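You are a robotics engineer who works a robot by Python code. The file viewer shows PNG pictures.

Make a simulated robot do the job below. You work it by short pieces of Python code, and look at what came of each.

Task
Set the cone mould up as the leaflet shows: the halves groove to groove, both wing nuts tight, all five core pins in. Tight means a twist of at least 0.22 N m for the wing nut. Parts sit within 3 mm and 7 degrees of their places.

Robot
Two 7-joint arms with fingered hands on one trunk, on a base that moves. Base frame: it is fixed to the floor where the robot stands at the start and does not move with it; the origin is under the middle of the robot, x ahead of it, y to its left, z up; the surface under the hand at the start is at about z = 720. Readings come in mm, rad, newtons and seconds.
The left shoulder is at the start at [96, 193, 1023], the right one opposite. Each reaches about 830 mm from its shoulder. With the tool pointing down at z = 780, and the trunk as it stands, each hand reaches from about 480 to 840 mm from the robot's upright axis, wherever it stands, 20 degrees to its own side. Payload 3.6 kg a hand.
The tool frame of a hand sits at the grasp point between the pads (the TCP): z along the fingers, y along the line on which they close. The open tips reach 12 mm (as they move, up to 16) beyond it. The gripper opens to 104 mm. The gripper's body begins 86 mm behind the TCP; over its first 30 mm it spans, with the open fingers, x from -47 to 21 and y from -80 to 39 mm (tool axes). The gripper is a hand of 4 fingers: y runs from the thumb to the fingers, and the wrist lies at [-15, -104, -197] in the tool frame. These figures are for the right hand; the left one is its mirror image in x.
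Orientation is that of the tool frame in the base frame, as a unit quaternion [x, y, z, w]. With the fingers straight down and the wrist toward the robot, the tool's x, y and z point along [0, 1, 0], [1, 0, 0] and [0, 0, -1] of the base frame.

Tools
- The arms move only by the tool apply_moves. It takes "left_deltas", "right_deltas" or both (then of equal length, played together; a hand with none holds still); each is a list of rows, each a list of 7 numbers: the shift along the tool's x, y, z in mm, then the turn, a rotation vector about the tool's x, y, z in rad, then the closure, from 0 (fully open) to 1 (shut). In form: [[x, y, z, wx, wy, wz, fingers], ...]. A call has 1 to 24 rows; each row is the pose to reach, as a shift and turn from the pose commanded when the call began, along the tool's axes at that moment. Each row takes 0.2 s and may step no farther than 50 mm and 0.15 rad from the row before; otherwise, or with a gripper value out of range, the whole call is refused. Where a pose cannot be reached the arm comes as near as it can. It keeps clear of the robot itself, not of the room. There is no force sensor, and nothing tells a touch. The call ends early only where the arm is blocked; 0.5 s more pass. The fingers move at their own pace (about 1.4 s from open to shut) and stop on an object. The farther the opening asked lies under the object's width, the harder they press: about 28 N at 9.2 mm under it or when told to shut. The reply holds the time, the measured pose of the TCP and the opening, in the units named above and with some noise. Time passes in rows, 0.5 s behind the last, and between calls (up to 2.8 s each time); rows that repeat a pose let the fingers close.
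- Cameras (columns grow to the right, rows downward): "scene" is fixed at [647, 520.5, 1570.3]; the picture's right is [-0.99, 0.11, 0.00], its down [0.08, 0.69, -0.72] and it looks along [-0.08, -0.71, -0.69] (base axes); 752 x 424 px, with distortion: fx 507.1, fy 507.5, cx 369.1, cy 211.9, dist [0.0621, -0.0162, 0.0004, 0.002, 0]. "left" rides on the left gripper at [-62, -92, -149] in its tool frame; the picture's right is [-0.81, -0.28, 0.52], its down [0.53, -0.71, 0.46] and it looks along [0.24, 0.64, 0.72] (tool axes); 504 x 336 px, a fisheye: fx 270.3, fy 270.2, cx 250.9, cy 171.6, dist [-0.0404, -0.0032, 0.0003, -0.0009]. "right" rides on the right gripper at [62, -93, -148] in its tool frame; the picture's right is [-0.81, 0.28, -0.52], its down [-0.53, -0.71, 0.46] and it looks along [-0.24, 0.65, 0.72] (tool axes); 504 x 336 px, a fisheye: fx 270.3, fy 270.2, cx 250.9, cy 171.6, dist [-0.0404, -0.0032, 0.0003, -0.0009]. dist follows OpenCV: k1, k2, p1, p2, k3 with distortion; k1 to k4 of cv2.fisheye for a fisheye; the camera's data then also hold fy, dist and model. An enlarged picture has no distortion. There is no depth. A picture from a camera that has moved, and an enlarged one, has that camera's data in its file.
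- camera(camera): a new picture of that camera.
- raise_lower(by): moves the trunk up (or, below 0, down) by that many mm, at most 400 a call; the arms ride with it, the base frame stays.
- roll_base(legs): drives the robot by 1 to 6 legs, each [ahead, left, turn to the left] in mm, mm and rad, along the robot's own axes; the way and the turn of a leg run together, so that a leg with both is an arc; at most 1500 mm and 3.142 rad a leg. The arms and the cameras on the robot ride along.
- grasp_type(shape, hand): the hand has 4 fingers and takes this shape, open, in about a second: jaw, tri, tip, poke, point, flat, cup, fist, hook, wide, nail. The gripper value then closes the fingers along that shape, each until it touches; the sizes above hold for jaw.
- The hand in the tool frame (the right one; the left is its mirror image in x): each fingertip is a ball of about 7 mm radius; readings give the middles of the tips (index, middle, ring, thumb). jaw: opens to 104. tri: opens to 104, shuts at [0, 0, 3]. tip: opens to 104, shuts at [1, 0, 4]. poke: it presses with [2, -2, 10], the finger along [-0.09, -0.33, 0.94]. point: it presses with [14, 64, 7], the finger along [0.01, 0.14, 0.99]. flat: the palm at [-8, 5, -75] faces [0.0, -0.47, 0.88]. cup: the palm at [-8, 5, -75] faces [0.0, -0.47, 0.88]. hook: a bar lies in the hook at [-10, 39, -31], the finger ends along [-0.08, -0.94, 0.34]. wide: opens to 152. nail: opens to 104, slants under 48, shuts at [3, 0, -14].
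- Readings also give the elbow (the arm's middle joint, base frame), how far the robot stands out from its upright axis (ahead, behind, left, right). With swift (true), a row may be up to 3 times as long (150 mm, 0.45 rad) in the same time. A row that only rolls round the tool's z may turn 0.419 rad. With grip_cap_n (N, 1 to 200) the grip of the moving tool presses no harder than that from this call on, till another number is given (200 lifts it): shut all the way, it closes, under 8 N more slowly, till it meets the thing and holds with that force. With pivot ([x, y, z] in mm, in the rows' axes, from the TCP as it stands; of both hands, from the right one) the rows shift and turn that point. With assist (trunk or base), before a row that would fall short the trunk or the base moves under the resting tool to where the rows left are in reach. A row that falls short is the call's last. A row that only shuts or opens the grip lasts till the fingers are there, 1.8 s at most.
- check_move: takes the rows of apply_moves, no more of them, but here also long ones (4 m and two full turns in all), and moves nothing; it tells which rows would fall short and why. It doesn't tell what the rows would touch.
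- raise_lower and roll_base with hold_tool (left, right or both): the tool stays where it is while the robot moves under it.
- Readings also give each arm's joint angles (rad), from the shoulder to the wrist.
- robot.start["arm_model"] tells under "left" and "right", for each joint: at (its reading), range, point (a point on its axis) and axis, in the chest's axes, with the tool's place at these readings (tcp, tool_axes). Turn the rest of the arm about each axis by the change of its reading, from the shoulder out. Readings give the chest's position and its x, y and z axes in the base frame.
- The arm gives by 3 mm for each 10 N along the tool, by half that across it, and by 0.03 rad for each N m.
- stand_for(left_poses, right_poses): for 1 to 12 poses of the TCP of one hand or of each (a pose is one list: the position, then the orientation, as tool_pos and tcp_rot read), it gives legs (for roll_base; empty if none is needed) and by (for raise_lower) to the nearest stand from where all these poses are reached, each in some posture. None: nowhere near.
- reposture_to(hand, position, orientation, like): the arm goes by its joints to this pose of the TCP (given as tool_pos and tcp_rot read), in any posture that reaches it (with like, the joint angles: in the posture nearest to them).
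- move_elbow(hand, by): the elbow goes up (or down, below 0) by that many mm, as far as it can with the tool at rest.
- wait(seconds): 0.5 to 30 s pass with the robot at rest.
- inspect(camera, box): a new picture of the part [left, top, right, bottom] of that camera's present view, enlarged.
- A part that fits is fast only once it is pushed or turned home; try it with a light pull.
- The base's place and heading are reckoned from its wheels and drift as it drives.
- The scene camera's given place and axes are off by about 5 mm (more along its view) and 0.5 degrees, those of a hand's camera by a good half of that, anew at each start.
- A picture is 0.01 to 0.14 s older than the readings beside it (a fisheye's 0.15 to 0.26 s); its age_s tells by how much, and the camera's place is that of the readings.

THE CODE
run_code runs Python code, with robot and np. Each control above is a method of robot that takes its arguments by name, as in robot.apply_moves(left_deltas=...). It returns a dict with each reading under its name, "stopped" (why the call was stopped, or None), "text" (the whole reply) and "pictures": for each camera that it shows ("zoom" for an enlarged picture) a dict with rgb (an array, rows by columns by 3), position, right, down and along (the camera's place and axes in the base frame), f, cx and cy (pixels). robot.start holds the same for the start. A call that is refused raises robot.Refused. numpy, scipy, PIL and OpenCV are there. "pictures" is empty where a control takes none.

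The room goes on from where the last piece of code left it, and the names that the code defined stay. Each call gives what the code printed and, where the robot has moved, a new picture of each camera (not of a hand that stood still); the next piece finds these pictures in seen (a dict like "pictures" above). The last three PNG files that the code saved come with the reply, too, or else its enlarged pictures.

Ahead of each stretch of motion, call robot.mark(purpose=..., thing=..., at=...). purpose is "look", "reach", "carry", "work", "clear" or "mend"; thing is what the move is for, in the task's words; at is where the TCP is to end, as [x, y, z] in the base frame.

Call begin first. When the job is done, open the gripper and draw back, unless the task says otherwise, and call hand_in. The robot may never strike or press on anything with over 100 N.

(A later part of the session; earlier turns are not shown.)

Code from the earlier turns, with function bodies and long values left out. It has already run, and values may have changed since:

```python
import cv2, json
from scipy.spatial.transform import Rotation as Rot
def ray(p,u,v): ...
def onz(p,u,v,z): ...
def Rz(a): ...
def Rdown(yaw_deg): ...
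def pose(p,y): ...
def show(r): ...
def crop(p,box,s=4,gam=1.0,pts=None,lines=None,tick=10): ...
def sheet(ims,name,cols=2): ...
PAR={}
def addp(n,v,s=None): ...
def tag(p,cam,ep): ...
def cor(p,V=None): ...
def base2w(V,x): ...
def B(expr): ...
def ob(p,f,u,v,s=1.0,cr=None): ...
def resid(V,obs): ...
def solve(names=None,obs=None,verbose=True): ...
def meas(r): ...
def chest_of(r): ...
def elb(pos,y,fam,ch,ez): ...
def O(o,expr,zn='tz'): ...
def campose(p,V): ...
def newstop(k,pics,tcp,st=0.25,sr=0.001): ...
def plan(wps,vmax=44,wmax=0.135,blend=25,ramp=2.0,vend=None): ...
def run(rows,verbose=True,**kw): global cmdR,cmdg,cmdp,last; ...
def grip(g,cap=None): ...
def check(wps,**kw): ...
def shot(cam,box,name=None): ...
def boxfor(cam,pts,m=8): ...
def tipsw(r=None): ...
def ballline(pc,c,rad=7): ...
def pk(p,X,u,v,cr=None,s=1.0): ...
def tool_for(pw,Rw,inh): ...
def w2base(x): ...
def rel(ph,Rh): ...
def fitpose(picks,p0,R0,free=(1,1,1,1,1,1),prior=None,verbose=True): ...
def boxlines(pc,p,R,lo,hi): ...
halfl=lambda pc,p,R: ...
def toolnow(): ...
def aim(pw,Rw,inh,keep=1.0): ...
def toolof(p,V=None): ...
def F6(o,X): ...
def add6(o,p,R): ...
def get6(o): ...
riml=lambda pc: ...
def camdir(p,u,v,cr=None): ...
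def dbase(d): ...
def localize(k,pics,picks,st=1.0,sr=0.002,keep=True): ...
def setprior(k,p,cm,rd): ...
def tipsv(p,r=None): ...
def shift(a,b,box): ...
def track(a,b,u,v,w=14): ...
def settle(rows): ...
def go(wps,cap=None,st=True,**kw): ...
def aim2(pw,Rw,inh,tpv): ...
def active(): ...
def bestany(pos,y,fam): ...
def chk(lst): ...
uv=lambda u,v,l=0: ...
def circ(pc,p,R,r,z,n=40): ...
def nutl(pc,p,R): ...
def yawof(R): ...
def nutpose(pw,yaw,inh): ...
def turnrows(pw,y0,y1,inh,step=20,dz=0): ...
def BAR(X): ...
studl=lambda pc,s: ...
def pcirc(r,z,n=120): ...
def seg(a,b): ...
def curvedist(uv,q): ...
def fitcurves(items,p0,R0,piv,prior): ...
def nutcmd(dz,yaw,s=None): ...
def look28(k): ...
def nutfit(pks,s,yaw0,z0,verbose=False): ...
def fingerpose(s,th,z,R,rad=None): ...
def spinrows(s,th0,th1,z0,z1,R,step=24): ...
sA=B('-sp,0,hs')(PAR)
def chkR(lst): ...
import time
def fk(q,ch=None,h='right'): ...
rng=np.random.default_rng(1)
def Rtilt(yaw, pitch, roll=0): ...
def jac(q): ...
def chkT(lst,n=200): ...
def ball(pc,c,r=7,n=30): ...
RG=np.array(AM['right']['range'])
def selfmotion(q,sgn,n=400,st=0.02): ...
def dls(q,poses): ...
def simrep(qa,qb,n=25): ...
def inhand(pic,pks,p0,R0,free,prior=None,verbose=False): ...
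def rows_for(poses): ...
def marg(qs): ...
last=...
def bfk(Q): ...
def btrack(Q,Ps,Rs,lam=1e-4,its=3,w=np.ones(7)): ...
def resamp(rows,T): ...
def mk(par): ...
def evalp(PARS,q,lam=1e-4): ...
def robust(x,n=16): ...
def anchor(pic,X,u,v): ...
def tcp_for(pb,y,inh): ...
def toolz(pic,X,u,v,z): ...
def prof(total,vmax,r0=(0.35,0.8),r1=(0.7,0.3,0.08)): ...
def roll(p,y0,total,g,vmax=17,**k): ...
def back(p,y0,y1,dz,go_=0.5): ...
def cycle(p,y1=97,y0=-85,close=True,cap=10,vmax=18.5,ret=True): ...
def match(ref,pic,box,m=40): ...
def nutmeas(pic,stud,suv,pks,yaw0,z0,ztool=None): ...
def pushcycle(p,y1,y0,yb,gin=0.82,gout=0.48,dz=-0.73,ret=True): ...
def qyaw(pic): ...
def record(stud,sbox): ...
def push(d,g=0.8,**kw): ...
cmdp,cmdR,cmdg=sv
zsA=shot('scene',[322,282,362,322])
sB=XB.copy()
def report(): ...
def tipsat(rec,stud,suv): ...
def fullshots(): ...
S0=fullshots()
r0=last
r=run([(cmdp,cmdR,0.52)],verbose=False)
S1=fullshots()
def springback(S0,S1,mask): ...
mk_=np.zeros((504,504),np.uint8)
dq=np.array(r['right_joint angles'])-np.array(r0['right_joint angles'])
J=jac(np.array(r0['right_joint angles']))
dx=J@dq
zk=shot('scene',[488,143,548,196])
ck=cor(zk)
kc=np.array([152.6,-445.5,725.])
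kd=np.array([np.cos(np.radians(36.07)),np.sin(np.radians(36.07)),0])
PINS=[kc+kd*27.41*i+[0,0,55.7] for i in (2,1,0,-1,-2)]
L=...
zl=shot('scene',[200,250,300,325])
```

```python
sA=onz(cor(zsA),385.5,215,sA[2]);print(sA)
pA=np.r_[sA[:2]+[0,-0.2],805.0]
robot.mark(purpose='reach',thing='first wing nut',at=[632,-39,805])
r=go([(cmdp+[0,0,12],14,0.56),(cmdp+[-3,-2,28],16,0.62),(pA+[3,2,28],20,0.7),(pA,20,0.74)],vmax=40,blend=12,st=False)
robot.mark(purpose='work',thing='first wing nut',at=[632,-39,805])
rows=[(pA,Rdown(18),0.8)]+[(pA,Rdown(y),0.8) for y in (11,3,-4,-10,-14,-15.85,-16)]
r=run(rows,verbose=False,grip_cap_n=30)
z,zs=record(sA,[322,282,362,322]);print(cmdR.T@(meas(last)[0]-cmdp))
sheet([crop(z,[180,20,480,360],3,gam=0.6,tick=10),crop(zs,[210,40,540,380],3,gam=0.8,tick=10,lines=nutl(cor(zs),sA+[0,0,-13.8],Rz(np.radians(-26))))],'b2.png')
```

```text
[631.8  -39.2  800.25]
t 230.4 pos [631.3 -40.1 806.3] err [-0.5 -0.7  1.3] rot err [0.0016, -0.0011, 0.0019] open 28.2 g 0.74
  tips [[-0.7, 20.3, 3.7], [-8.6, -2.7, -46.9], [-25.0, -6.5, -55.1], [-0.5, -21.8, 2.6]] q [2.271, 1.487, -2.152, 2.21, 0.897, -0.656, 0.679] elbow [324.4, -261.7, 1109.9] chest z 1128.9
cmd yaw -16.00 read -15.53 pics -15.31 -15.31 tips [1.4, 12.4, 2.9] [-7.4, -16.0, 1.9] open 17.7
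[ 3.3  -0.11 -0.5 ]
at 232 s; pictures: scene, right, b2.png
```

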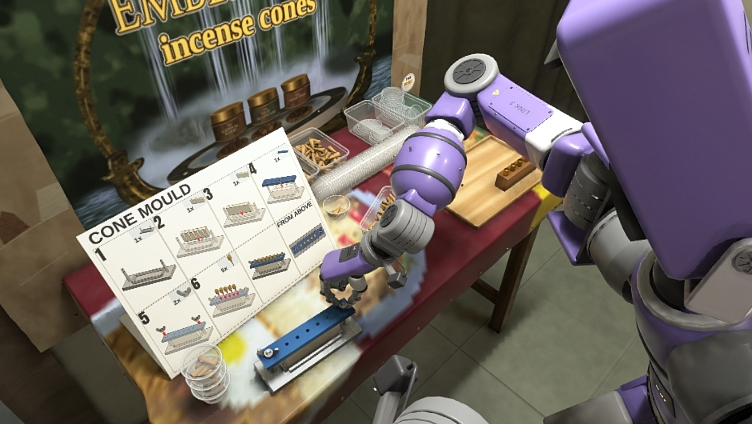

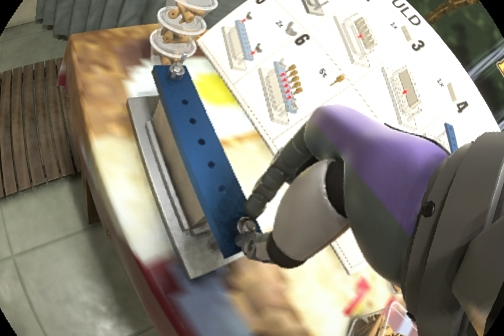

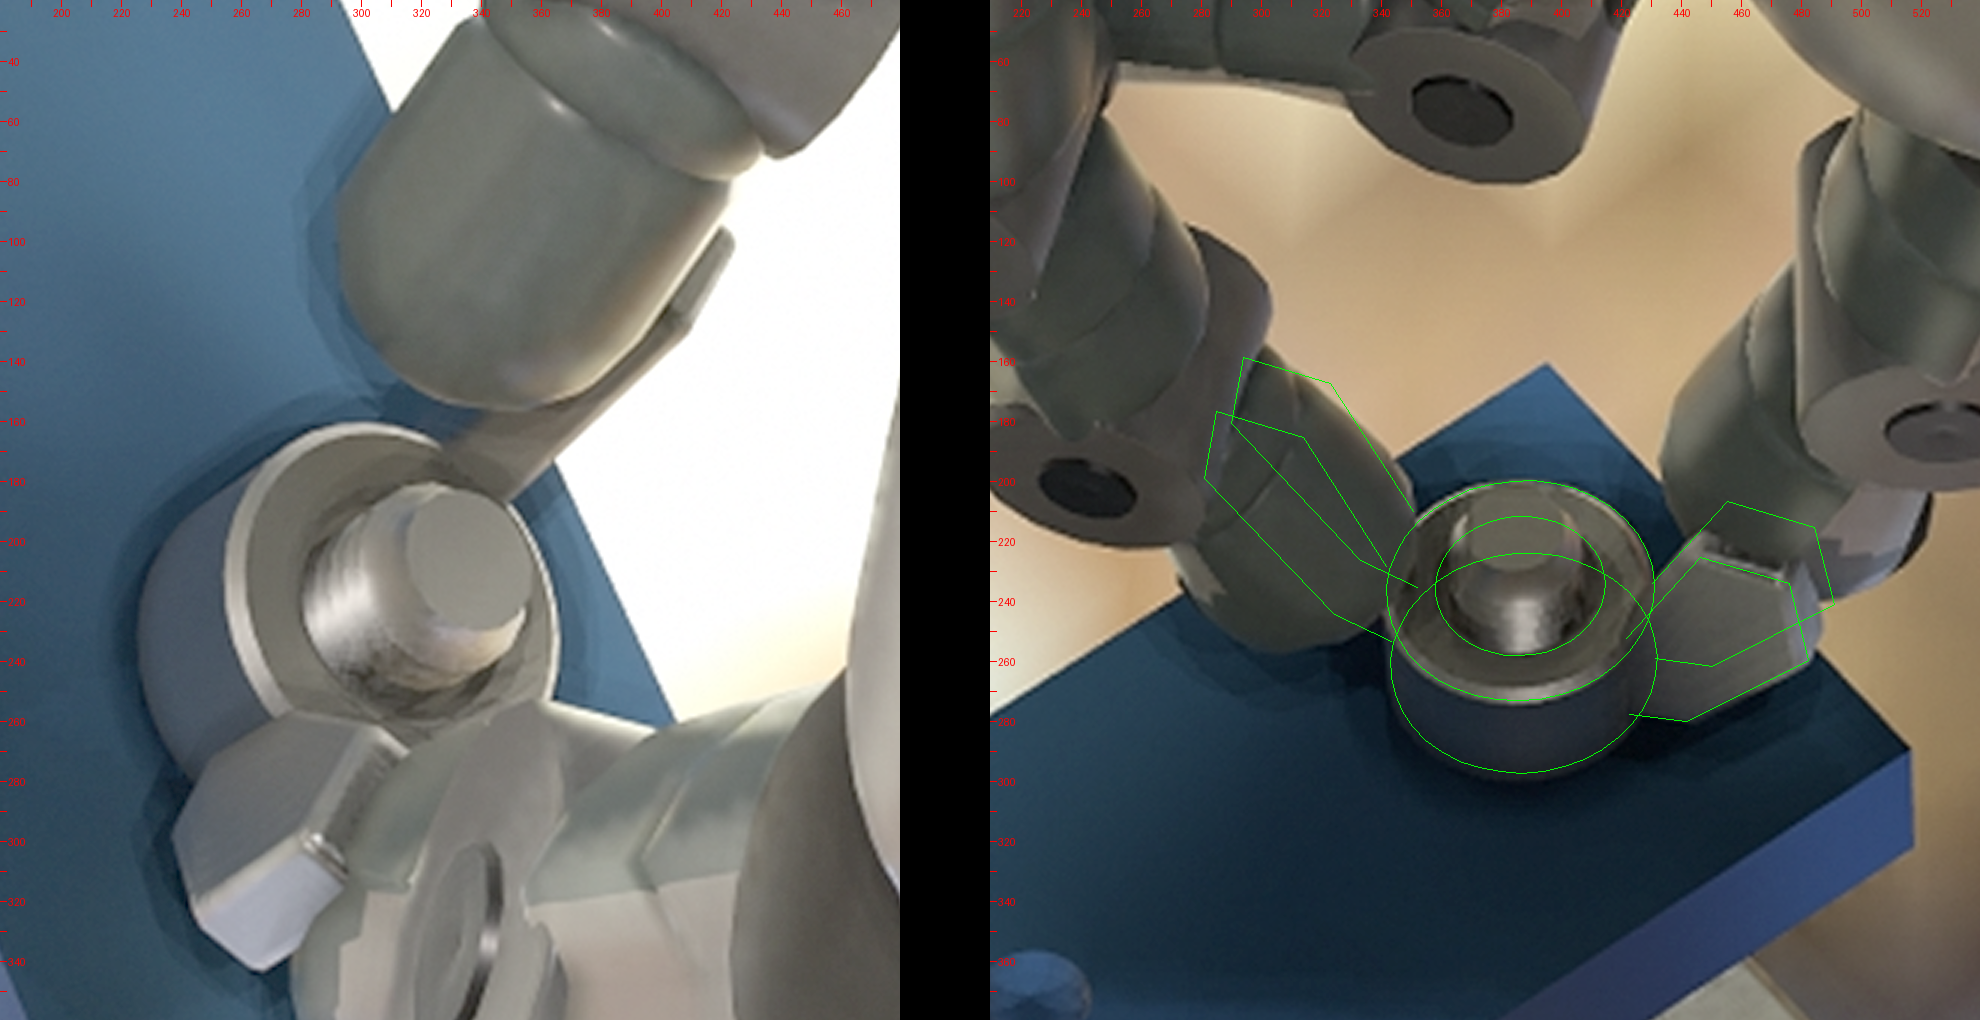

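```python
S0=fullshots();r0=last
robot.mark(purpose='clear',thing='first wing nut',at=[632,-39,805])
r=run([(cmdp,cmdR,0.52)],verbose=False)
S1=fullshots()
for r_ in (r0,r): print('yaw %.2f'%yawof(meas(r_)[1]),meas(r_)[0]-cmdp)
mk_=np.zeros((504,504),np.uint8);mk_[:,:150]=255
springback(S0,S1,mk_)
dq=np.array(r['right_joint angles'])-np.array(r0['right_joint angles']);J=jac(np.array(r0['right_joint angles']));dx=J@dq;print('by joints',cmdR.T@dx[:3],np.round(cmdR.T@dx[3:],4).tolist())
zs=shot('scene',[322,282,362,322])
sheet([crop(S0[2],[0,0,504,504],1,tick=20),crop(S1[2],[0,0,504,504],1,tick=20),crop(S1[3],[0,0,504,504],1,tick=20),crop(zs,[130,0,634,421],1,lines=nutl(cor(zs),sA+[0,0,-13.8],Rz(np.radians(-26))))],'b1.png')
```

```text
yaw -15.53 [0.8 3.2 0.5]
yaw -16.01 [ 0.4 -0.7 -0.5]
features 138 rms 0.00078 turn in tool axes [-0.002, -0.0102, 0.01]
by joints [-3.32  0.2   1.32] [-0.0014, -0.0089, 0.0117]
at 233 s; pictures: scene, right, b1.png
```

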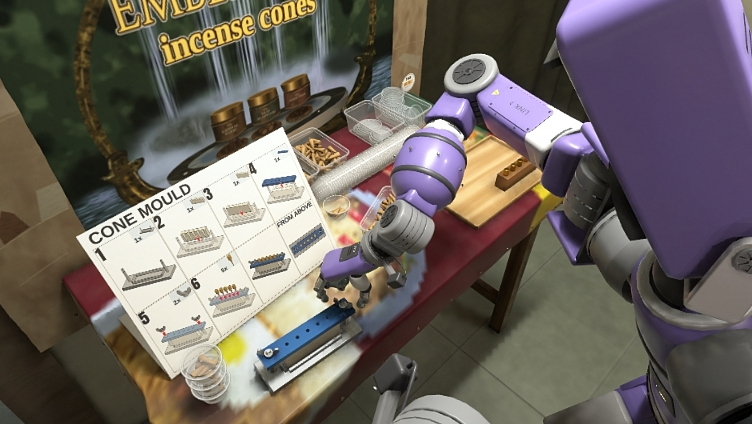

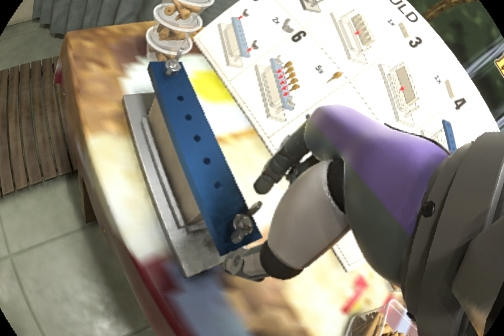

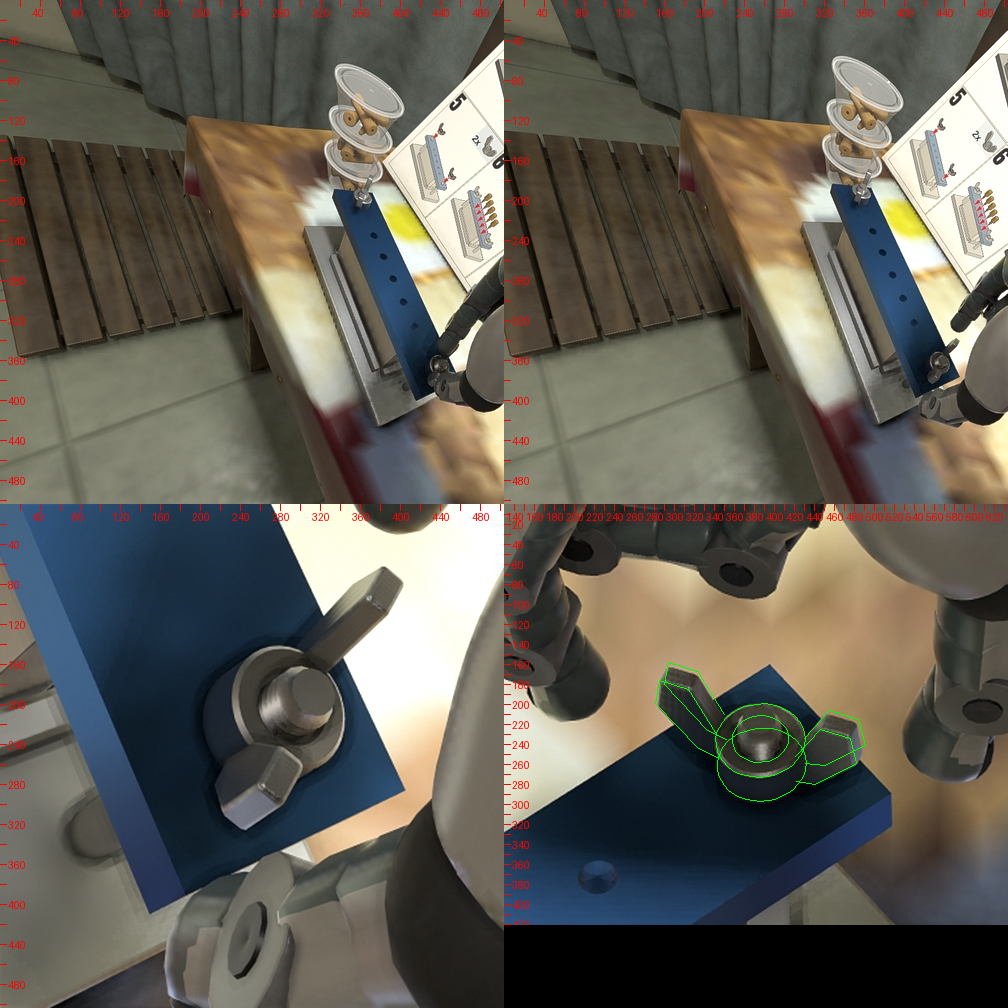

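```python
CH=chest_of(last);qn=np.array(last['right_joint angles'])
mid=(sA+sB)/2;ud=(sB-sA)/np.linalg.norm(sB-sA);ZB=785.8
HOLES=[np.r_[(mid+ud*a)[:2],ZB] for a in (44,22,0,-22,-44)]
def out_wps(p0,pin,yk,ym,dz=22):
    return [(p0+[0,0,14],ym,0.72),(p0+[-6,-8,40],ym-2,0.74),((505,-235,850),(ym+yk)/2,0.77),((330,-385,832),yk,0.77),(pin+[6,3,dz+6],yk,0.77),(pin+[0,0,dz],yk,0.77)]
def in_wps(p0,hole,yk,ym,dz=58):
    return [(p0+[0,0,42],yk,1),(p0+[12,4,66],yk,1),((340,-375,862),yk,1),((520,-225,872),(ym+yk)/2,1),(hole+[-22,-26,84],ym,1),(hole+[0,0,dz+6],ym,1),(hole+[0,0,dz],ym,1)]
def simtrip(yk,ym):
    global cmdp,cmdR
    sv=cmdp,cmdR;q=qn.copy();log=[]
    for i in range(5):
        for wps in (lambda:out_wps(cmdp,PINS[i],yk,ym)+[(PINS[i]+[0,0,-2.4],yk,0.77)],lambda:in_wps(cmdp,HOLES[i],yk,ym)+[(HOLES[i]+[0,0,14],ym,1)]):
            rows=plan(wps(),blend=40);Ps,Rs=resamp(rows,60);Qs,er,el=btrack(q[None],Ps[None],Rs[None],its=2);q=Qs[0,-1];cmdp,cmdR=rows[-1][:2]
            log.append((len(rows),q.copy(),np.round(el[0,-1]),round(er.max(),3),round(np.abs(np.diff(Qs[0],axis=0)).max(),2),round(np.minimum(Qs[0]-RG[:,0],RG[:,1]-Qs[0]).min(),2)))
    cmdp,cmdR=sv;return log
for yk,ym in ((-54,-25),(-75,-25),(-35,-25)):
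    print(yk,ym)
    for l in simtrip(yk,ym): print('  ',*l)
```

```text
-54 -25
   18 [ 1.87  2.56 -2.17  1.7   1.89 -0.18 -0.18] [  29. -143. 1168.] 0.0 0.18 0.0
   21 [-0.43  2.57 -0.02  1.98  2.86  0.5   0.08] [ 506. -118. 1242.] 0.411 0.11 0.0
   20 [ 0.95  2.01 -2.32  1.59  1.69  0.77  0.75] [ 211. -241. 1219.] 0.409 0.07 0.0
   21 [-0.41  2.57 -0.06  2.04  2.86  0.55  0.06] [ 503. -119. 1248.] 0.383 0.09 0.0
   20 [ 1.01  1.96 -2.45  1.47  1.64  0.83  0.85] [ 208. -245. 1203.] 0.381 0.07 0.0
   21 [-0.38  2.57 -0.1   2.11  2.86  0.6   0.04] [ 499. -120. 1253.] 0.356 0.09 0.0
   21 [ 0.83  1.79 -2.55  1.33  1.78  1.05  0.98] [ 236. -258. 1163.] 0.353 0.23 0.0
   21 [-0.36  2.57 -0.14  2.17  2.86  0.65  0.03] [ 495. -121. 1258.] 0.328 0.1 0.0
   21 [ 0.53  1.58 -2.56  1.18  1.99  1.26  1.13] [ 249. -262. 1110.] 0.325 0.3 0.0
   21 [-0.34  2.57 -0.18  2.23  2.86  0.69  0.01] [ 492. -122. 1262.] 0.299 0.1 0.0
-75 -25
   18 [ 1.85  2.56 -2.15  1.83  0.71 -0.37  1.31] [  31. -144. 1172.] 0.0 0.09 0.0
   21 [ 1.61  0.9  -1.35  1.95  0.57 -1.47  1.52] [ 465. -174. 1022.] 0.0 0.06 0.0
   20 [ 1.7   2.47 -2.21  1.74  0.48 -0.19  1.66] [  57. -165. 1199.] 0.0 0.05 0.08
   21 [ 1.37  0.92 -1.07  2.03  0.49 -1.54  1.41] [ 437. -180.  988.] 0.0 0.06 0.05
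   20 [ 1.66  2.42 -2.26  1.63  0.22 -0.08  1.96] [  67. -173. 1202.] 0.0 0.06 0.1
   21 [ 1.07  0.85 -0.71  2.1   0.38 -1.63  1.23] [ 402. -170.  941.] 0.0 0.12 0.09
   21 [ 1.7   2.41 -2.3   1.51 -0.12  0.02  2.3 ] [  67. -176. 1193.] 0.0 0.14 0.09
   21 [-0.45  2.54  0.3   2.16  0.65 -0.9   2.39] [ 508. -117. 1240.] 0.0 0.07 0.02
   21 [ 1.79  2.43 -2.31  1.39 -0.42  0.12  2.52] [  57. -172. 1176.] 0.0 0.08 0.03
   21 [-0.4   2.56  0.2   2.23  0.57 -0.88  2.49] [ 504. -114. 1252.] 0.0 0.06 0.0
-35 -25
   18 [ 1.96  2.56 -2.14  1.54  2.5  -0.45 -1.1 ] [  26. -143. 1144.] 0.0 0.14 0.0
   21 [-0.43  2.57 -0.02  1.98  2.86  0.5   0.08] [ 506. -118. 1242.] 0.411 0.08 0.0
   20 [ 1.11  1.99 -2.47  1.41  1.37  0.91  0.76] [ 196. -243. 1202.] 0.408 0.11 0.0
   21 [-0.41  2.57 -0.06  2.04  2.86  0.55  0.06] [ 503. -119. 1248.] 0.383 0.12 0.0
   20 [ 0.81  1.75 -2.56  1.27  1.66  1.22  0.82] [ 240. -260. 1154.] 0.381 0.3 0.0
   21 [-0.38  2.57 -0.1   2.11  2.86  0.6   0.04] [ 499. -120. 1253.] 0.356 0.11 0.0
   21 [ 1.7   2.21 -2.56  1.11  0.62  0.76  1.18] [ 104. -210. 1169.] 0.352 0.32 0.0
   21 [ 1.36  1.07 -1.13  2.16  0.51 -1.5   1.49] [ 408. -209. 1012.] 0.0 0.07 0.02
   21 [ 1.9   2.26 -2.55  0.91  0.32  0.83  1.36] [  86. -202. 1138.] 0.0 0.08 0.01
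   21 [ 1.07  1.06 -0.81  2.23  0.45 -1.54  1.38] [ 376. -211.  983.] 0.0 0.09 0.03
at 233 s; pictures: none, as the robot has not moved
```

```python
sm=selfmotion(qn,-1,n=200)
def qat(z): return min(sm,key=lambda a:abs(a[1][2]-z))
qn0=qn.copy()
for ez in (1000,950):
    qn=qat(ez)[0];print('start',qn,np.round(qat(ez)[1]))
    for yk,ym in ((-54,-25),(-80,-25)):
        print(yk,ym)
        for l in simtrip(yk,ym): print('  ',*l)
qn=qn0
```

```text
start [ 0.75  1.19 -0.51  2.33  0.51 -1.38  1.21] [ 325. -233.  999.]
-54 -25
   18 [ 1.73  2.48 -2.22  1.7  -0.22  0.07  2.04] [  52. -161. 1194.] 0.0 0.15 0.06
   21 [-0.59  2.57  0.53  1.95  0.84 -0.93  2.17] [ 528. -105. 1211.] 0.0 0.08 0.0
   20 [ 1.79  2.49 -2.23  1.59 -0.31  0.17  2.09] [  45. -158. 1181.] 0.0 0.13 0.01
   21 [-0.54  2.56  0.45  2.03  0.78 -0.91  2.25] [ 522. -107. 1223.] 0.0 0.07 0.0
   20 [ 1.86  2.51 -2.23  1.47 -0.4   0.27  2.12] [  38. -155. 1165.] 0.0 0.1 0.01
   21 [-0.49  2.57  0.36  2.1   0.72 -0.89  2.34] [ 516. -109. 1235.] 0.0 0.07 0.0
   21 [ 1.95  2.52 -2.22  1.33 -0.48  0.38  2.13] [  34. -153. 1146.] 0.0 0.09 0.0
   21 [-0.44  2.56  0.28  2.16  0.65 -0.88  2.42] [ 510. -111. 1244.] 0.0 0.06 0.0
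   21 [ 2.04  2.51 -2.19  1.18 -0.55  0.5   2.12] [  34. -154. 1124.] 0.0 0.08 0.0
   21 [-0.4   2.55  0.21  2.23  0.57 -0.88  2.48] [ 503. -116. 1251.] 0.0 0.06 0.01
-80 -25
   18 [ 1.46  2.34 -2.19  1.86 -0.06 -0.32  2.48] [ 105. -191. 1231.] 0.0 0.13 0.06
   21 [-0.6   2.56  0.54  1.95  0.84 -0.93  2.17] [ 528. -105. 1210.] 0.0 0.07 0.0
   20 [ 1.5   2.35 -2.24  1.76 -0.14 -0.23  2.53] [  98. -189. 1225.] 0.0 0.12 0.01
   21 [-0.54  2.57  0.44  2.03  0.78 -0.91  2.26] [ 522. -107. 1224.] 0.0 0.06 0.0
   20 [ 1.55  2.36 -2.27  1.66 -0.22 -0.15  2.57] [  89. -187. 1216.] 0.0 0.09 0.0
   21 [-0.49  2.57  0.36  2.1   0.72 -0.89  2.34] [ 516. -109. 1235.] 0.0 0.06 0.0
   21 [ 1.63  2.37 -2.31  1.55 -0.3  -0.06  2.61] [  80. -184. 1203.] 0.0 0.08 0.0
   21 [-0.44  2.56  0.28  2.16  0.65 -0.88  2.42] [ 510. -111. 1244.] 0.0 0.06 0.0
   21 [ 1.71  2.39 -2.33  1.42 -0.38  0.04  2.63] [  70. -180. 1187.] 0.0 0.07 0.0
   21 [-0.4   2.56  0.2   2.23  0.57 -0.88  2.48] [ 504. -115. 1251.] 0.0 0.06 0.0
start [ 0.6   1.01 -0.27  2.33  0.46 -1.48  1.03] [ 309. -209.  950.]
-54 -25
   18 [-0.49  0.28  1.41  1.7   1.2  -1.01 -0.22] [ 23. -66. 970.] 0.0 0.1 0.06
   21 [-0.7   2.45  0.7   1.95  0.81 -1.04  2.05] [ 519. -132. 1181.] 0.0 0.11 0.11
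   20 [-0.6   0.33  1.38  1.59  1.34 -0.91 -0.29] [ 14. -79. 998.] 0.0 0.14 0.11
   21 [-0.78  2.31  0.82  2.03  0.74 -1.14  1.97] [ 498. -163. 1157.] 0.0 0.08 0.1
   20 [-0.7   0.38  1.32  1.47  1.52 -0.81 -0.39] [  10.  -94. 1027.] 0.0 0.08 0.11
   21 [-0.91  2.18  0.99  2.1   0.68 -1.23  1.88] [ 472. -190. 1128.] 0.0 0.07 0.09
   21 [-0.8   0.45  1.25  1.33  1.75 -0.73 -0.54] [  12. -111. 1053.] 0.0 0.09 0.1
   21 [-1.11  2.06  1.22  2.16  0.62 -1.32  1.78] [ 442. -211. 1097.] 0.0 0.09 0.03
   21 [-0.81  0.5   1.24  1.18  1.9  -0.74 -0.7 ] [  20. -125. 1058.] 0.0 0.11 0.0
   21 [-1.13  1.98  1.23  2.23  0.58 -1.32  1.77] [ 422. -223. 1096.] 0.0 0.1 0.0
-80 -25
   18 [-0.44  0.26  1.37  1.86  0.76 -1.1   0.45] [ 29. -58. 956.] 0.0 0.09 0.06
   21 [-0.66  2.48  0.65  1.95  0.82 -1.01  2.08] [ 522. -125. 1190.] 0.0 0.15 0.08
   20 [-0.53  0.29  1.36  1.76  0.85 -1.    0.43] [ 18. -68. 980.] 0.002 0.23 0.09
   21 [-0.72  2.36  0.73  2.03  0.76 -1.09  2.03] [ 503. -154. 1172.] 0.0 0.09 0.09
   20 [-0.64  0.33  1.32  1.66  0.96 -0.88  0.41] [   9.  -80. 1009.] 0.0 0.1 0.1
   21 [-0.8   2.23  0.85  2.1   0.7  -1.18  1.95] [ 480. -182. 1149.] 0.0 0.07 0.09
   21 [-0.77  0.39  1.26  1.55  1.11 -0.74  0.38] [   5.  -96. 1044.] 0.0 0.07 0.09
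   21 [-0.93  2.1   1.    2.16  0.64 -1.25  1.86] [ 453. -205. 1123.] 0.0 0.06 0.08
   21 [-0.91  0.47  1.16  1.42  1.32 -0.57  0.32] [   9. -117. 1082.] 0.0 0.07 0.09
   21 [-1.11  1.99  1.21  2.23  0.59 -1.31  1.77] [ 423. -223. 1098.] 0.0 0.07 0.04
at 233 s; pictures: none, as the robot has not moved
```

```python
def pol(az,rad,z): return np.array([270+rad*np.cos(np.radians(az)),50+rad*np.sin(np.radians(az)),z])
def vias(c):
    yk,ym,r1,r2,z1,z2,b1,b2=c
    return (pol(-45,r1,z1),ym+(yk-ym)*0.4+b1),(pol(-78,r2,z2),ym+(yk-ym)*0.8+b2)
def quick(pts,T=48):
    P=np.array([p for p,y in pts]);Y=np.array([y for p,y in pts],float)
    S=np.r_[0,np.cumsum(np.maximum(np.linalg.norm(np.diff(P,axis=0),axis=1),np.abs(np.diff(Y))*5.7)+1e-3)];s=np.linspace(0,S[-1],T+1)[1:]
    return np.stack([np.interp(s,S,P[:,k]) for k in range(3)],1),np.array([Rdown(y) for y in np.interp(s,S,Y)]),S[-1]
def simmany(C,q,p0,y0,first=0):
    Q=np.tile(q,(len(C),1));mg=np.full(len(C),9.);ermax=np.zeros(len(C));trav=np.zeros(len(C));dqm=np.zeros(len(C));j6=np.full(len(C),-9.);length=np.zeros(len(C));ends=[]
    for i in range(first,5):
        for leg in (0,1):
            X=[]
            for c in C:
                v1,v2=vias(c);yk,ym=c[:2]
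                if leg==0:
                    st=(p0,y0) if i==first else (HOLES[i-1]+[0,0,14],ym)
                    X.append(quick([st,(st[0]+[-5,-5,40],st[1]),v1,v2,(PINS[i]+[0,0,30],yk),(PINS[i],yk)]))
                else: X.append(quick([(PINS[i],yk),(PINS[i]+[0,0,65],yk),v2,v1,(HOLES[i]+[-10,-10,82],ym),(HOLES[i]+[0,0,14],ym)]))
            Qs,er,el=btrack(Q,np.array([x[0] for x in X]),np.array([x[1] for x in X]),its=2);length+=[x[2] for x in X]
            d=np.abs(np.diff(np.concatenate([Q[:,None],Qs],1),axis=1));trav+=d.sum((1,2));dqm=np.maximum(dqm,d.max((1,2)));Q=Qs[:,-1]
            mg=np.minimum(mg,np.minimum(Qs-RG[:,0],RG[:,1]-Qs).min((1,2)));ermax=np.maximum(ermax,er.max(1));j6=np.maximum(j6,Qs[:,:,5].max(1));ends.append((Q.copy(),el[:,-1]))
    return mg,ermax,trav/10,dqm,j6,length/10,ends
n=500
C=np.c_[rng.uniform(-130,-15,n),np.where(rng.random(n)<0.7,rng.uniform(-97,-20,n),rng.uniform(86,130,n)),rng.uniform(350,425,n),rng.uniform(420,520,n),rng.uniform(860,900,n),rng.uniform(855,890,n),rng.uniform(-35,35,n),rng.uniform(-25,25,n)]
t0=time.time();mg,ermax,trav,dqm,j6,length,ends=simmany(C,qn,cmdp,-16);print(time.time()-t0)
ok=(mg>0.03)&(ermax<0.01)&(dqm<0.25);print(ok.sum())
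for i in sorted(np.where(ok)[0],key=lambda i:trav[i])[:22]: print(i,np.round(C[i]).astype(int).tolist(),'mg %.2f trav %.1f dq %.2f j6 %.2f len %.0f'%(mg[i],trav[i],dqm[i],j6[i],length[i]),ends[-2][0][i],ends[-1][0][i])
```

```text
22.780154943466187
0
at 233 s; pictures: none, as the robot has not moved
```

```python
ok=(ermax<0.01);print(ok.sum(),np.round(np.percentile(mg[ok],[50,90,99]),3))
for i in sorted(np.where(ok)[0],key=lambda i:trav[i])[:16]:
    print(i,np.round(C[i]).astype(int).tolist(),'mg %.2f trav %.1f dq %.2f j6 %.2f len %.0f'%(mg[i],trav[i],dqm[i],j6[i],length[i]))
    print('     rack',ends[0][0][i],ends[-2][0][i],'mould',ends[1][0][i],ends[-1][0][i])
```

```text
263 [0.   0.   0.01]
262 [-130, -26, 424, 422, 877, 880, -1, 10] mg 0.00 trav 4.5 dq 0.06 j6 -1.06 len 855
     rack [ 2.34  2.55 -2.02  1.88  0.64 -1.44  1.8 ] [ 2.15  2.5  -2.03  1.53  0.84 -1.06  1.65] mould [ 2.06  0.88 -1.92  1.95  0.71 -1.29  1.78] [ 1.83  1.17 -1.7   2.23  0.57 -1.37  1.71]
119 [-125, -55, 415, 481, 881, 868, 16, 2] mg 0.00 trav 5.1 dq 0.11 j6 -0.95 len 869
     rack [ 2.24  2.54 -2.03  1.9   0.67 -1.33  1.82] [ 2.07  2.49 -2.06  1.54  0.87 -0.95  1.64] mould [ 1.98  0.72 -1.79  1.81  0.84 -1.65  2.15] [ 1.78  0.99 -1.61  2.13  0.7  -1.75  2.14]
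317 [-129, -27, 369, 473, 866, 874, -2, 14] mg 0.00 trav 5.2 dq 0.07 j6 -1.04 len 863
     rack [ 2.29  2.54 -2.03  1.89  0.67 -1.39  1.83] [ 2.13  2.5  -2.04  1.53  0.85 -1.04  1.64] mould [ 2.06  0.87 -1.91  1.95  0.71 -1.32  1.8 ] [ 1.85  1.16 -1.72  2.22  0.57 -1.39  1.74]
136 [-130, -29, 425, 490, 895, 874, 16, -5] mg 0.00 trav 5.2 dq 0.07 j6 -1.04 len 953
     rack [ 2.35  2.56 -2.02  1.88  0.64 -1.45  1.79] [ 2.12  2.49 -2.04  1.53  0.86 -1.04  1.67] mould [ 2.05  0.86 -1.89  1.94  0.72 -1.35  1.83] [ 1.79  1.15 -1.66  2.22  0.57 -1.44  1.76]
346 [-127, -22, 394, 470, 893, 864, -9, 10] mg 0.00 trav 5.3 dq 0.08 j6 -0.97 len 881
     rack [ 2.29  2.55 -2.03  1.89  0.65 -1.38  1.79] [ 2.07  2.48 -2.06  1.54  0.88 -0.97  1.66] mould [ 2.    0.91 -1.84  1.96  0.68 -1.28  1.69] [ 1.75  1.19 -1.62  2.23  0.56 -1.34  1.63]
171 [-116, -30, 392, 456, 864, 860, 10, -3] mg 0.00 trav 5.3 dq 0.10 j6 -0.65 len 860
     rack [ 2.08  2.53 -2.06  1.92  0.69 -1.11  1.8 ] [ 1.83  2.42 -2.16  1.55  0.93 -0.65  1.7 ] mould [ 1.85  0.88 -1.64  1.94  0.65 -1.44  1.73] [ 1.54  1.14 -1.36  2.22  0.54 -1.5   1.67]
42 [-126, -51, 389, 481, 860, 872, -12, -5] mg 0.00 trav 5.4 dq 0.07 j6 -0.95 len 878
     rack [ 2.29  2.56 -2.03  1.89  0.65 -1.36  1.78] [ 2.05  2.48 -2.07  1.54  0.88 -0.95  1.66] mould [ 2.05  0.73 -1.89  1.84  0.85 -1.56  2.13] [ 1.8   1.02 -1.64  2.15  0.68 -1.7   2.08]
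379 [-128, -42, 368, 503, 886, 859, 16, -9] mg 0.00 trav 5.4 dq 0.08 j6 -0.99 len 936
     rack [ 2.33  2.56 -2.02  1.89  0.64 -1.41  1.78] [ 2.07  2.48 -2.06  1.53  0.88 -0.99  1.68] mould [ 2.03  0.79 -1.87  1.89  0.78 -1.5   2.01] [ 1.79  1.07 -1.64  2.19  0.62 -1.61  1.95]
15 [-129, -69, 407, 439, 868, 868, 20, 19] mg 0.00 trav 5.5 dq 0.06 j6 -1.06 len 850
     rack [ 2.35  2.56 -2.02  1.88  0.64 -1.44  1.79] [ 2.15  2.51 -2.03  1.53  0.83 -1.06  1.64] mould [ 2.06  0.63 -1.89  1.71  1.01 -1.69  2.37] [ 1.89  0.91 -1.72  2.05  0.85 -1.83  2.39]
154 [-129, -70, 410, 504, 896, 883, 12, 6] mg 0.00 trav 5.5 dq 0.07 j6 -1.02 len 896
     rack [ 2.32  2.55 -2.02  1.89  0.65 -1.42  1.8 ] [ 2.11  2.49 -2.05  1.53  0.86 -1.02  1.66] mould [ 2.01  0.64 -1.82  1.7   0.98 -1.73  2.36] [ 1.8   0.91 -1.61  2.04  0.82 -1.88  2.36]
430 [-121, -24, 377, 511, 865, 876, 24, 19] mg 0.01 trav 5.6 dq 0.09 j6 -0.79 len 885
     rack [ 2.15  2.53 -2.05  1.91  0.69 -1.22  1.82] [ 1.93  2.45 -2.12  1.55  0.92 -0.79  1.69] mould [ 1.89  0.91 -1.7   1.95  0.66 -1.35  1.66] [ 1.63  1.18 -1.47  2.23  0.55 -1.39  1.61]
263 [-128, -26, 376, 484, 863, 889, 1, 21] mg 0.00 trav 5.6 dq 0.07 j6 -1.03 len 885
     rack [ 2.32  2.56 -2.02  1.89  0.64 -1.41  1.79] [ 2.14  2.51 -2.04  1.53  0.84 -1.03  1.63] mould [ 2.03  0.88 -1.88  1.95  0.7  -1.32  1.77] [ 1.83  1.17 -1.71  2.22  0.57 -1.38  1.72]
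496 [-127, -64, 390, 444, 875, 886, 15, -4] mg 0.00 trav 5.6 dq 0.10 j6 -0.98 len 860
     rack [ 2.24  2.53 -2.03  1.89  0.68 -1.35  1.83] [ 2.09  2.5  -2.05  1.54  0.86 -0.98  1.65] mould [ 2.    0.67 -1.81  1.75  0.92 -1.7   2.28] [ 1.79  0.94 -1.61  2.08  0.76 -1.83  2.27]
192 [-122, -68, 421, 470, 871, 858, -17, 0] mg 0.00 trav 5.8 dq 0.08 j6 -0.86 len 884
     rack [ 2.2   2.54 -2.04  1.9   0.68 -1.27  1.79] [ 1.99  2.47 -2.09  1.54  0.9  -0.86  1.65] mould [ 2.01  0.65 -1.82  1.72  0.96 -1.72  2.33] [ 1.79  0.92 -1.59  2.06  0.79 -1.87  2.32]
95 [-118, -42, 402, 493, 884, 880, 21, 16] mg 0.00 trav 5.9 dq 0.10 j6 -0.69 len 867
     rack [ 2.14  2.54 -2.05  1.91  0.68 -1.17  1.78] [ 1.86  2.43 -2.15  1.55  0.93 -0.69  1.7 ] mould [ 1.82  0.82 -1.59  1.89  0.67 -1.6   1.88] [ 1.51  1.06 -1.31  2.19  0.55 -1.68  1.82]
63 [-116, -31, 359, 429, 879, 864, 9, -6] mg 0.00 trav 5.9 dq 0.10 j6 -0.63 len 868
     rack [ 2.11  2.54 -2.05  1.92  0.68 -1.14  1.78] [ 1.8   2.4  -2.17  1.55  0.94 -0.63  1.74] mould [ 1.82  0.88 -1.6   1.93  0.65 -1.47  1.73] [ 1.47  1.12 -1.29  2.22  0.53 -1.54  1.66]
at 233 s; pictures: none, as the robot has not moved
```

```python
n=300
C=np.c_[np.full(n,-100.),np.full(n,-25.),rng.uniform(370,425,n),rng.uniform(420,500,n),rng.uniform(858,880,n),rng.uniform(850,875,n),rng.uniform(-35,25,n),rng.uniform(-25,15,n)]
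mg,ermax,trav,dqm,j6,length,ends=simmany(C,qn,cmdp,-16)
ok=(ermax<0.01);print(ok.sum())
for i in sorted(np.where(ok)[0],key=lambda i:trav[i])[:8]:
    print(i,np.round(C[i]).astype(int).tolist(),'mg %.2f trav %.1f dq %.2f j6 %.2f len %.0f'%(mg[i],trav[i],dqm[i],j6[i],length[i]))
    print('     rack',ends[0][0][i],ends[-2][0][i],'mould',ends[1][0][i],ends[-1][0][i],np.round(ends[0][1][i]))
```

```text
291
56 [-100, -25, 422, 456, 862, 859, 1, 3] mg 0.00 trav 6.2 dq 0.12 j6 -0.14 len 848
     rack [ 1.9   2.52 -2.1   1.92  0.65 -0.79  1.72] [ 1.6   2.33 -2.28  1.53  0.73 -0.24  1.9 ] mould [ 1.64  0.9  -1.38  1.95  0.58 -1.46  1.54] [ 1.18  1.1  -0.94  2.23  0.48 -1.51  1.44] [  36. -153. 1159.]
176 [-100, -25, 407, 468, 869, 852, 1, 4] mg 0.00 trav 6.3 dq 0.11 j6 -0.14 len 848
     rack [ 1.92  2.53 -2.1   1.92  0.66 -0.8   1.69] [ 1.6   2.33 -2.28  1.53  0.72 -0.24  1.92] mould [ 1.63  0.9  -1.37  1.95  0.58 -1.46  1.53] [ 1.16  1.1  -0.93  2.23  0.48 -1.51  1.43] [  33. -151. 1154.]
79 [-100, -25, 419, 451, 870, 859, 5, 10] mg 0.00 trav 6.3 dq 0.11 j6 -0.15 len 845
     rack [ 1.91  2.52 -2.1   1.92  0.65 -0.79  1.71] [ 1.62  2.34 -2.28  1.53  0.76 -0.25  1.86] mould [ 1.61  0.9  -1.35  1.95  0.57 -1.47  1.52] [ 1.19  1.11 -0.96  2.23  0.48 -1.51  1.45] [  35. -152. 1158.]
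46 [-100, -25, 374, 452, 867, 850, 2, 7] mg 0.00 trav 6.3 dq 0.11 j6 -0.14 len 832
     rack [ 1.92  2.53 -2.1   1.92  0.66 -0.8   1.7 ] [ 1.61  2.33 -2.28  1.53  0.74 -0.24  1.89] mould [ 1.66  0.9  -1.4   1.95  0.59 -1.45  1.55] [ 1.24  1.12 -1.03  2.23  0.49 -1.49  1.47] [  34. -151. 1156.]
191 [-100, -25, 396, 452, 874, 852, 0, 6] mg 0.00 trav 6.3 dq 0.11 j6 -0.14 len 838
     rack [ 1.91  2.53 -2.1   1.92  0.66 -0.8   1.7 ] [ 1.6   2.33 -2.28  1.53  0.73 -0.24  1.9 ] mould [ 1.63  0.9  -1.38  1.95  0.58 -1.46  1.54] [ 1.2   1.11 -0.97  2.23  0.48 -1.51  1.45] [  34. -152. 1156.]
233 [-100, -25, 397, 438, 862, 857, -3, 10] mg 0.00 trav 6.3 dq 0.10 j6 -0.15 len 834
     rack [ 1.91  2.52 -2.1   1.92  0.65 -0.79  1.71] [ 1.61  2.34 -2.28  1.53  0.75 -0.25  1.87] mould [ 1.65  0.9  -1.39  1.95  0.58 -1.46  1.54] [ 1.27  1.13 -1.05  2.23  0.5  -1.49  1.48] [  35. -153. 1158.]
86 [-100, -25, 381, 450, 864, 852, -1, 2] mg 0.01 trav 6.4 dq 0.10 j6 -0.13 len 833
     rack [ 1.9   2.52 -2.1   1.92  0.65 -0.79  1.72] [ 1.58  2.32 -2.29  1.53  0.69 -0.23  1.96] mould [ 1.65  0.9  -1.4   1.95  0.58 -1.45  1.54] [ 1.19  1.11 -0.96  2.23  0.48 -1.51  1.45] [  37. -154. 1160.]
44 [-100, -25, 413, 461, 877, 856, 4, 10] mg 0.00 trav 6.4 dq 0.11 j6 -0.15 len 847
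     rack [ 1.93  2.53 -2.1   1.92  0.66 -0.8   1.69] [ 1.61  2.34 -2.28  1.53  0.75 -0.25  1.87] mould [ 1.6   0.9  -1.33  1.95  0.57 -1.47  1.51] [ 1.16  1.1  -0.93  2.23  0.48 -1.52  1.43] [  33. -150. 1154.]
at 233 s; pictures: none, as the robot has not moved
```

```python
YK,YM=-100,-25
V1=(pol(-45,395,866),-55);V2=(pol(-78,450,852),-81)
def outrows(pin,g=0.77,dz=20,lift=26,g0=None):
    y0=yawof(cmdR);g0=cmdg if g0 is None else g0
    return plan([(cmdp+[0,0,lift*0.45],y0,g0),(cmdp+[-4,-5,lift+8],y0-2,g0),(V1[0]+[0,0,-14],V1[1],g),(V2[0]+[0,0,-14],V2[1],g),(pin+[8,4,dz+8],YK,g),(pin+[0,0,dz],YK,g)],blend=34)
rows=settle(outrows(PINS[0]));print(len(rows),np.round(rows[0][0]-cmdp,1),np.round(rows[1][0]-cmdp,1),np.round(rows[2][0]-cmdp,1))
t=chkT([(p,R) for p,R,g in rows]);print(t)
if t.startswith('every'):
    robot.mark(purpose='reach',thing='first core pin',at=[197,-413,778])
    r=run(rows,grip_cap_n=15)
    zr=shot('right',[200,160,340,300]);c=cor(zr);L=[]
    for P_ in PINS: L+=[circ(c,P_,np.eye(3),6.75,0),circ(c,P_,np.eye(3),6.75,-16.5)]
    crop(zr,[0,0,504,504],3,gam=0.7,tick=10,lines=L).save('b1.png')
```

```text
18 [-1.9 -3.  15.7] [-12.1 -24.3  34.5] [-28.1 -61.7  38. ]
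every row is in reach
t 237.4 pos [ 196.5 -411.3  799.9] err [-0.41  1.92 -0.8 ] rot err [0.0022, 0.0018, 0.0023] open 24.2 g 0.77
  tips [[0.0, 19.2, 3.0], [-9.3, -3.7, -47.7], [-24.9, -8.0, -54.3], [-0.7, -19.9, 3.4]] q [1.796, 2.527, -2.04, 1.955, 0.707, -0.763, 1.737] elbow [38.0, -151.3, 1182.9] chest z 1129.7
at 237 s; pictures: scene, right, b1.png
```

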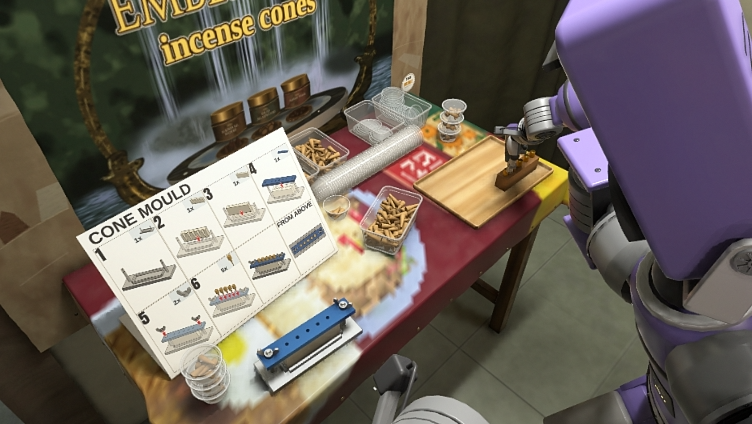

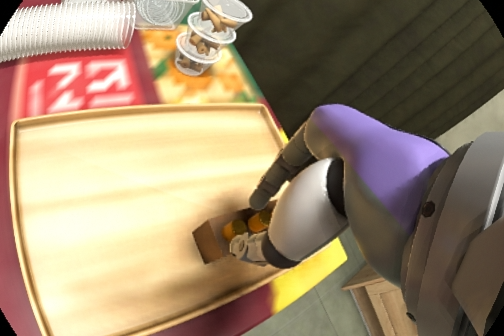

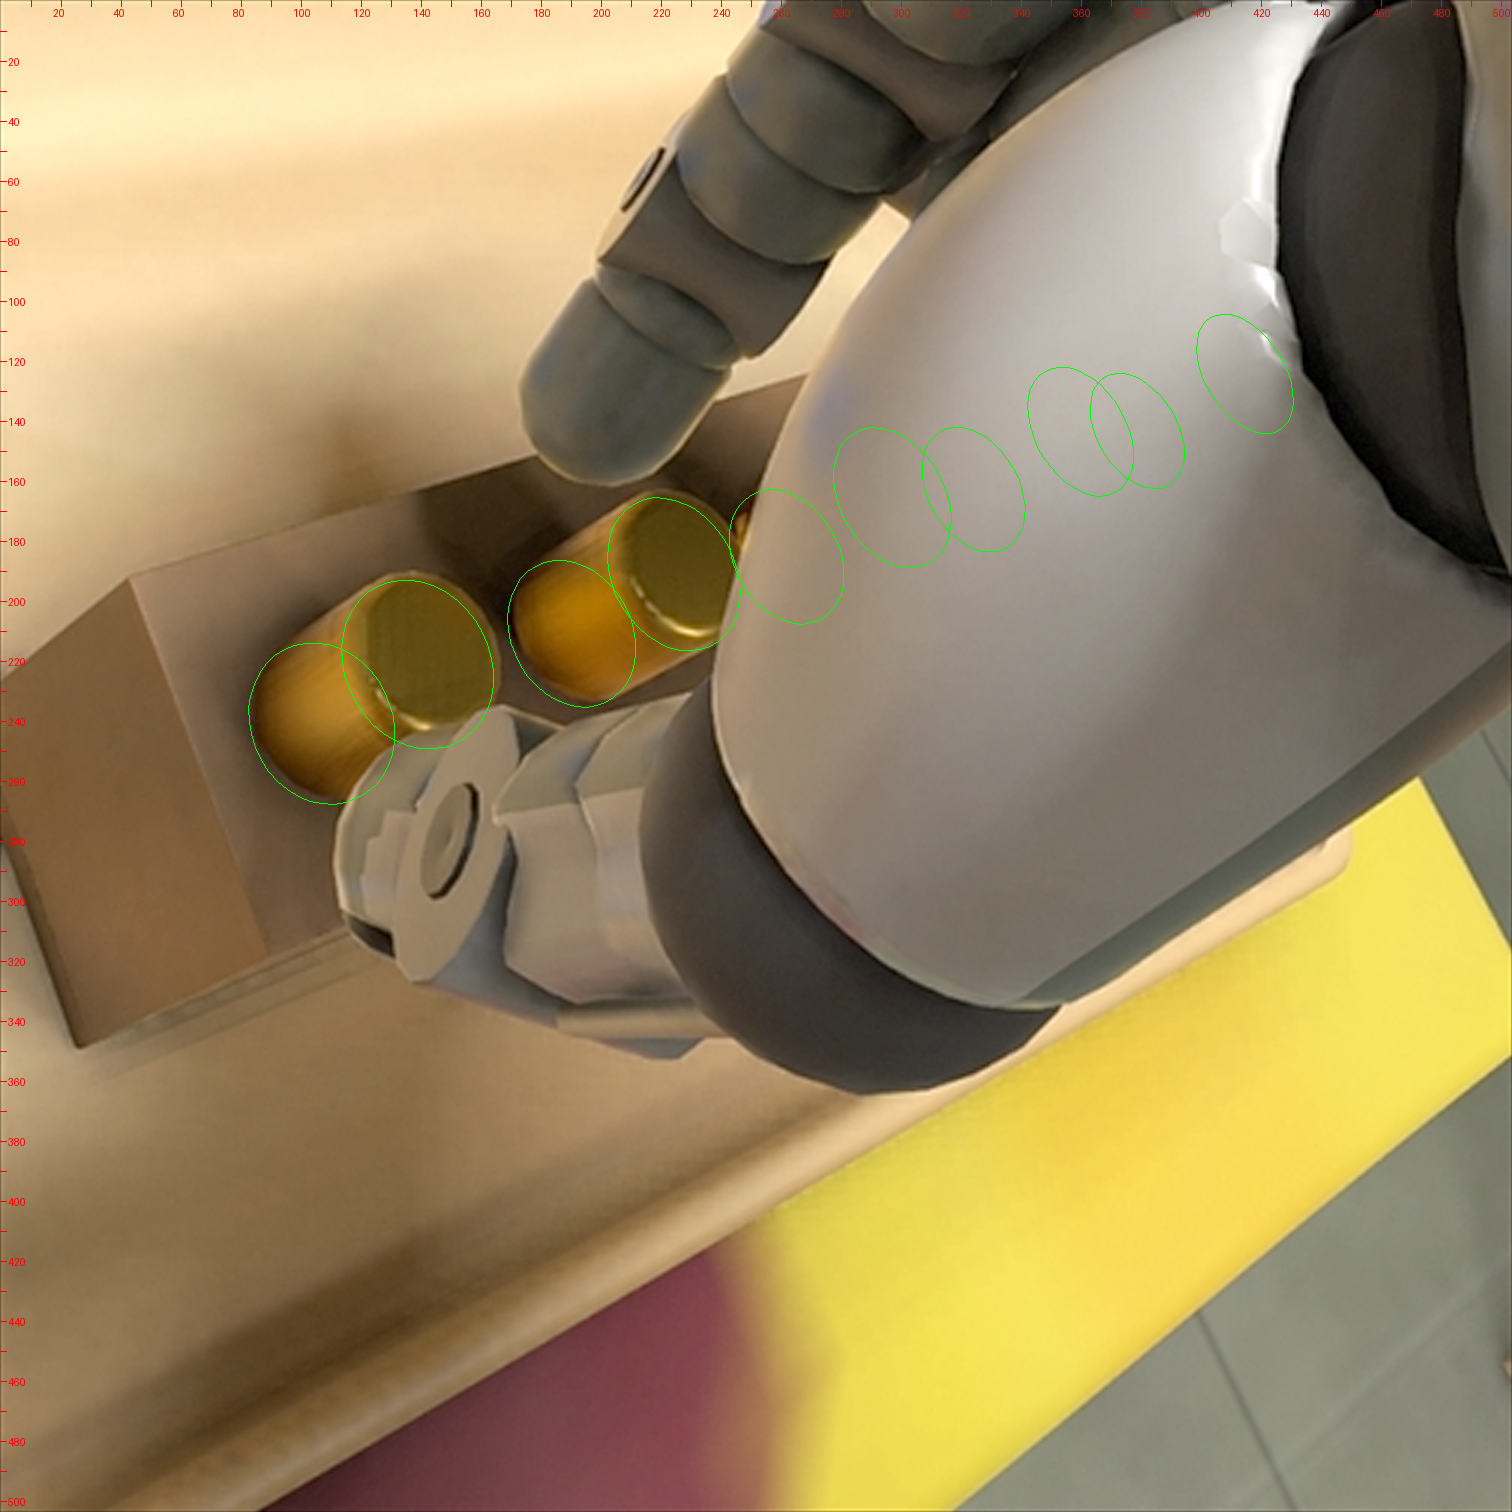

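```python
tpv,tR=toolz(zr,PINS[0],141,217.5,cmdp[2]);print('tool',tpv,'cmd',cmdp,'pin in tool',tR.T@(PINS[0]-tpv))
zh=shot('scene',[283,308,329,352]);ch=cor(zh)
crop(zh,[130,10,620,410],3,gam=0.7,tick=10,lines=[circ(ch,h,np.eye(3),3.5,0) for h in HOLES]).save('b1.png')
zk=shot('scene',[488,143,548,196]);ck=cor(zk);L=[]
for P_ in PINS: L+=[circ(ck,P_,np.eye(3),6.75,0),circ(ck,P_,np.eye(3),6.75,-16.5)]
tv=np.array(last['right_fingertips'])@tR.T+tpv
crop(zk,[200,20,560,300],3,gam=0.7,tick=10,lines=L+[ball(ck,tv[0]),ball(ck,tv[3])]).save('b2.png')
```

```text
tool [ 196.04 -412.46  800.7 ] cmd [ 196.91 -413.22  800.7 ] pin in tool [ 1.06  0.63 20.  ]
at 237 s; pictures: b1.png, b2.png
```

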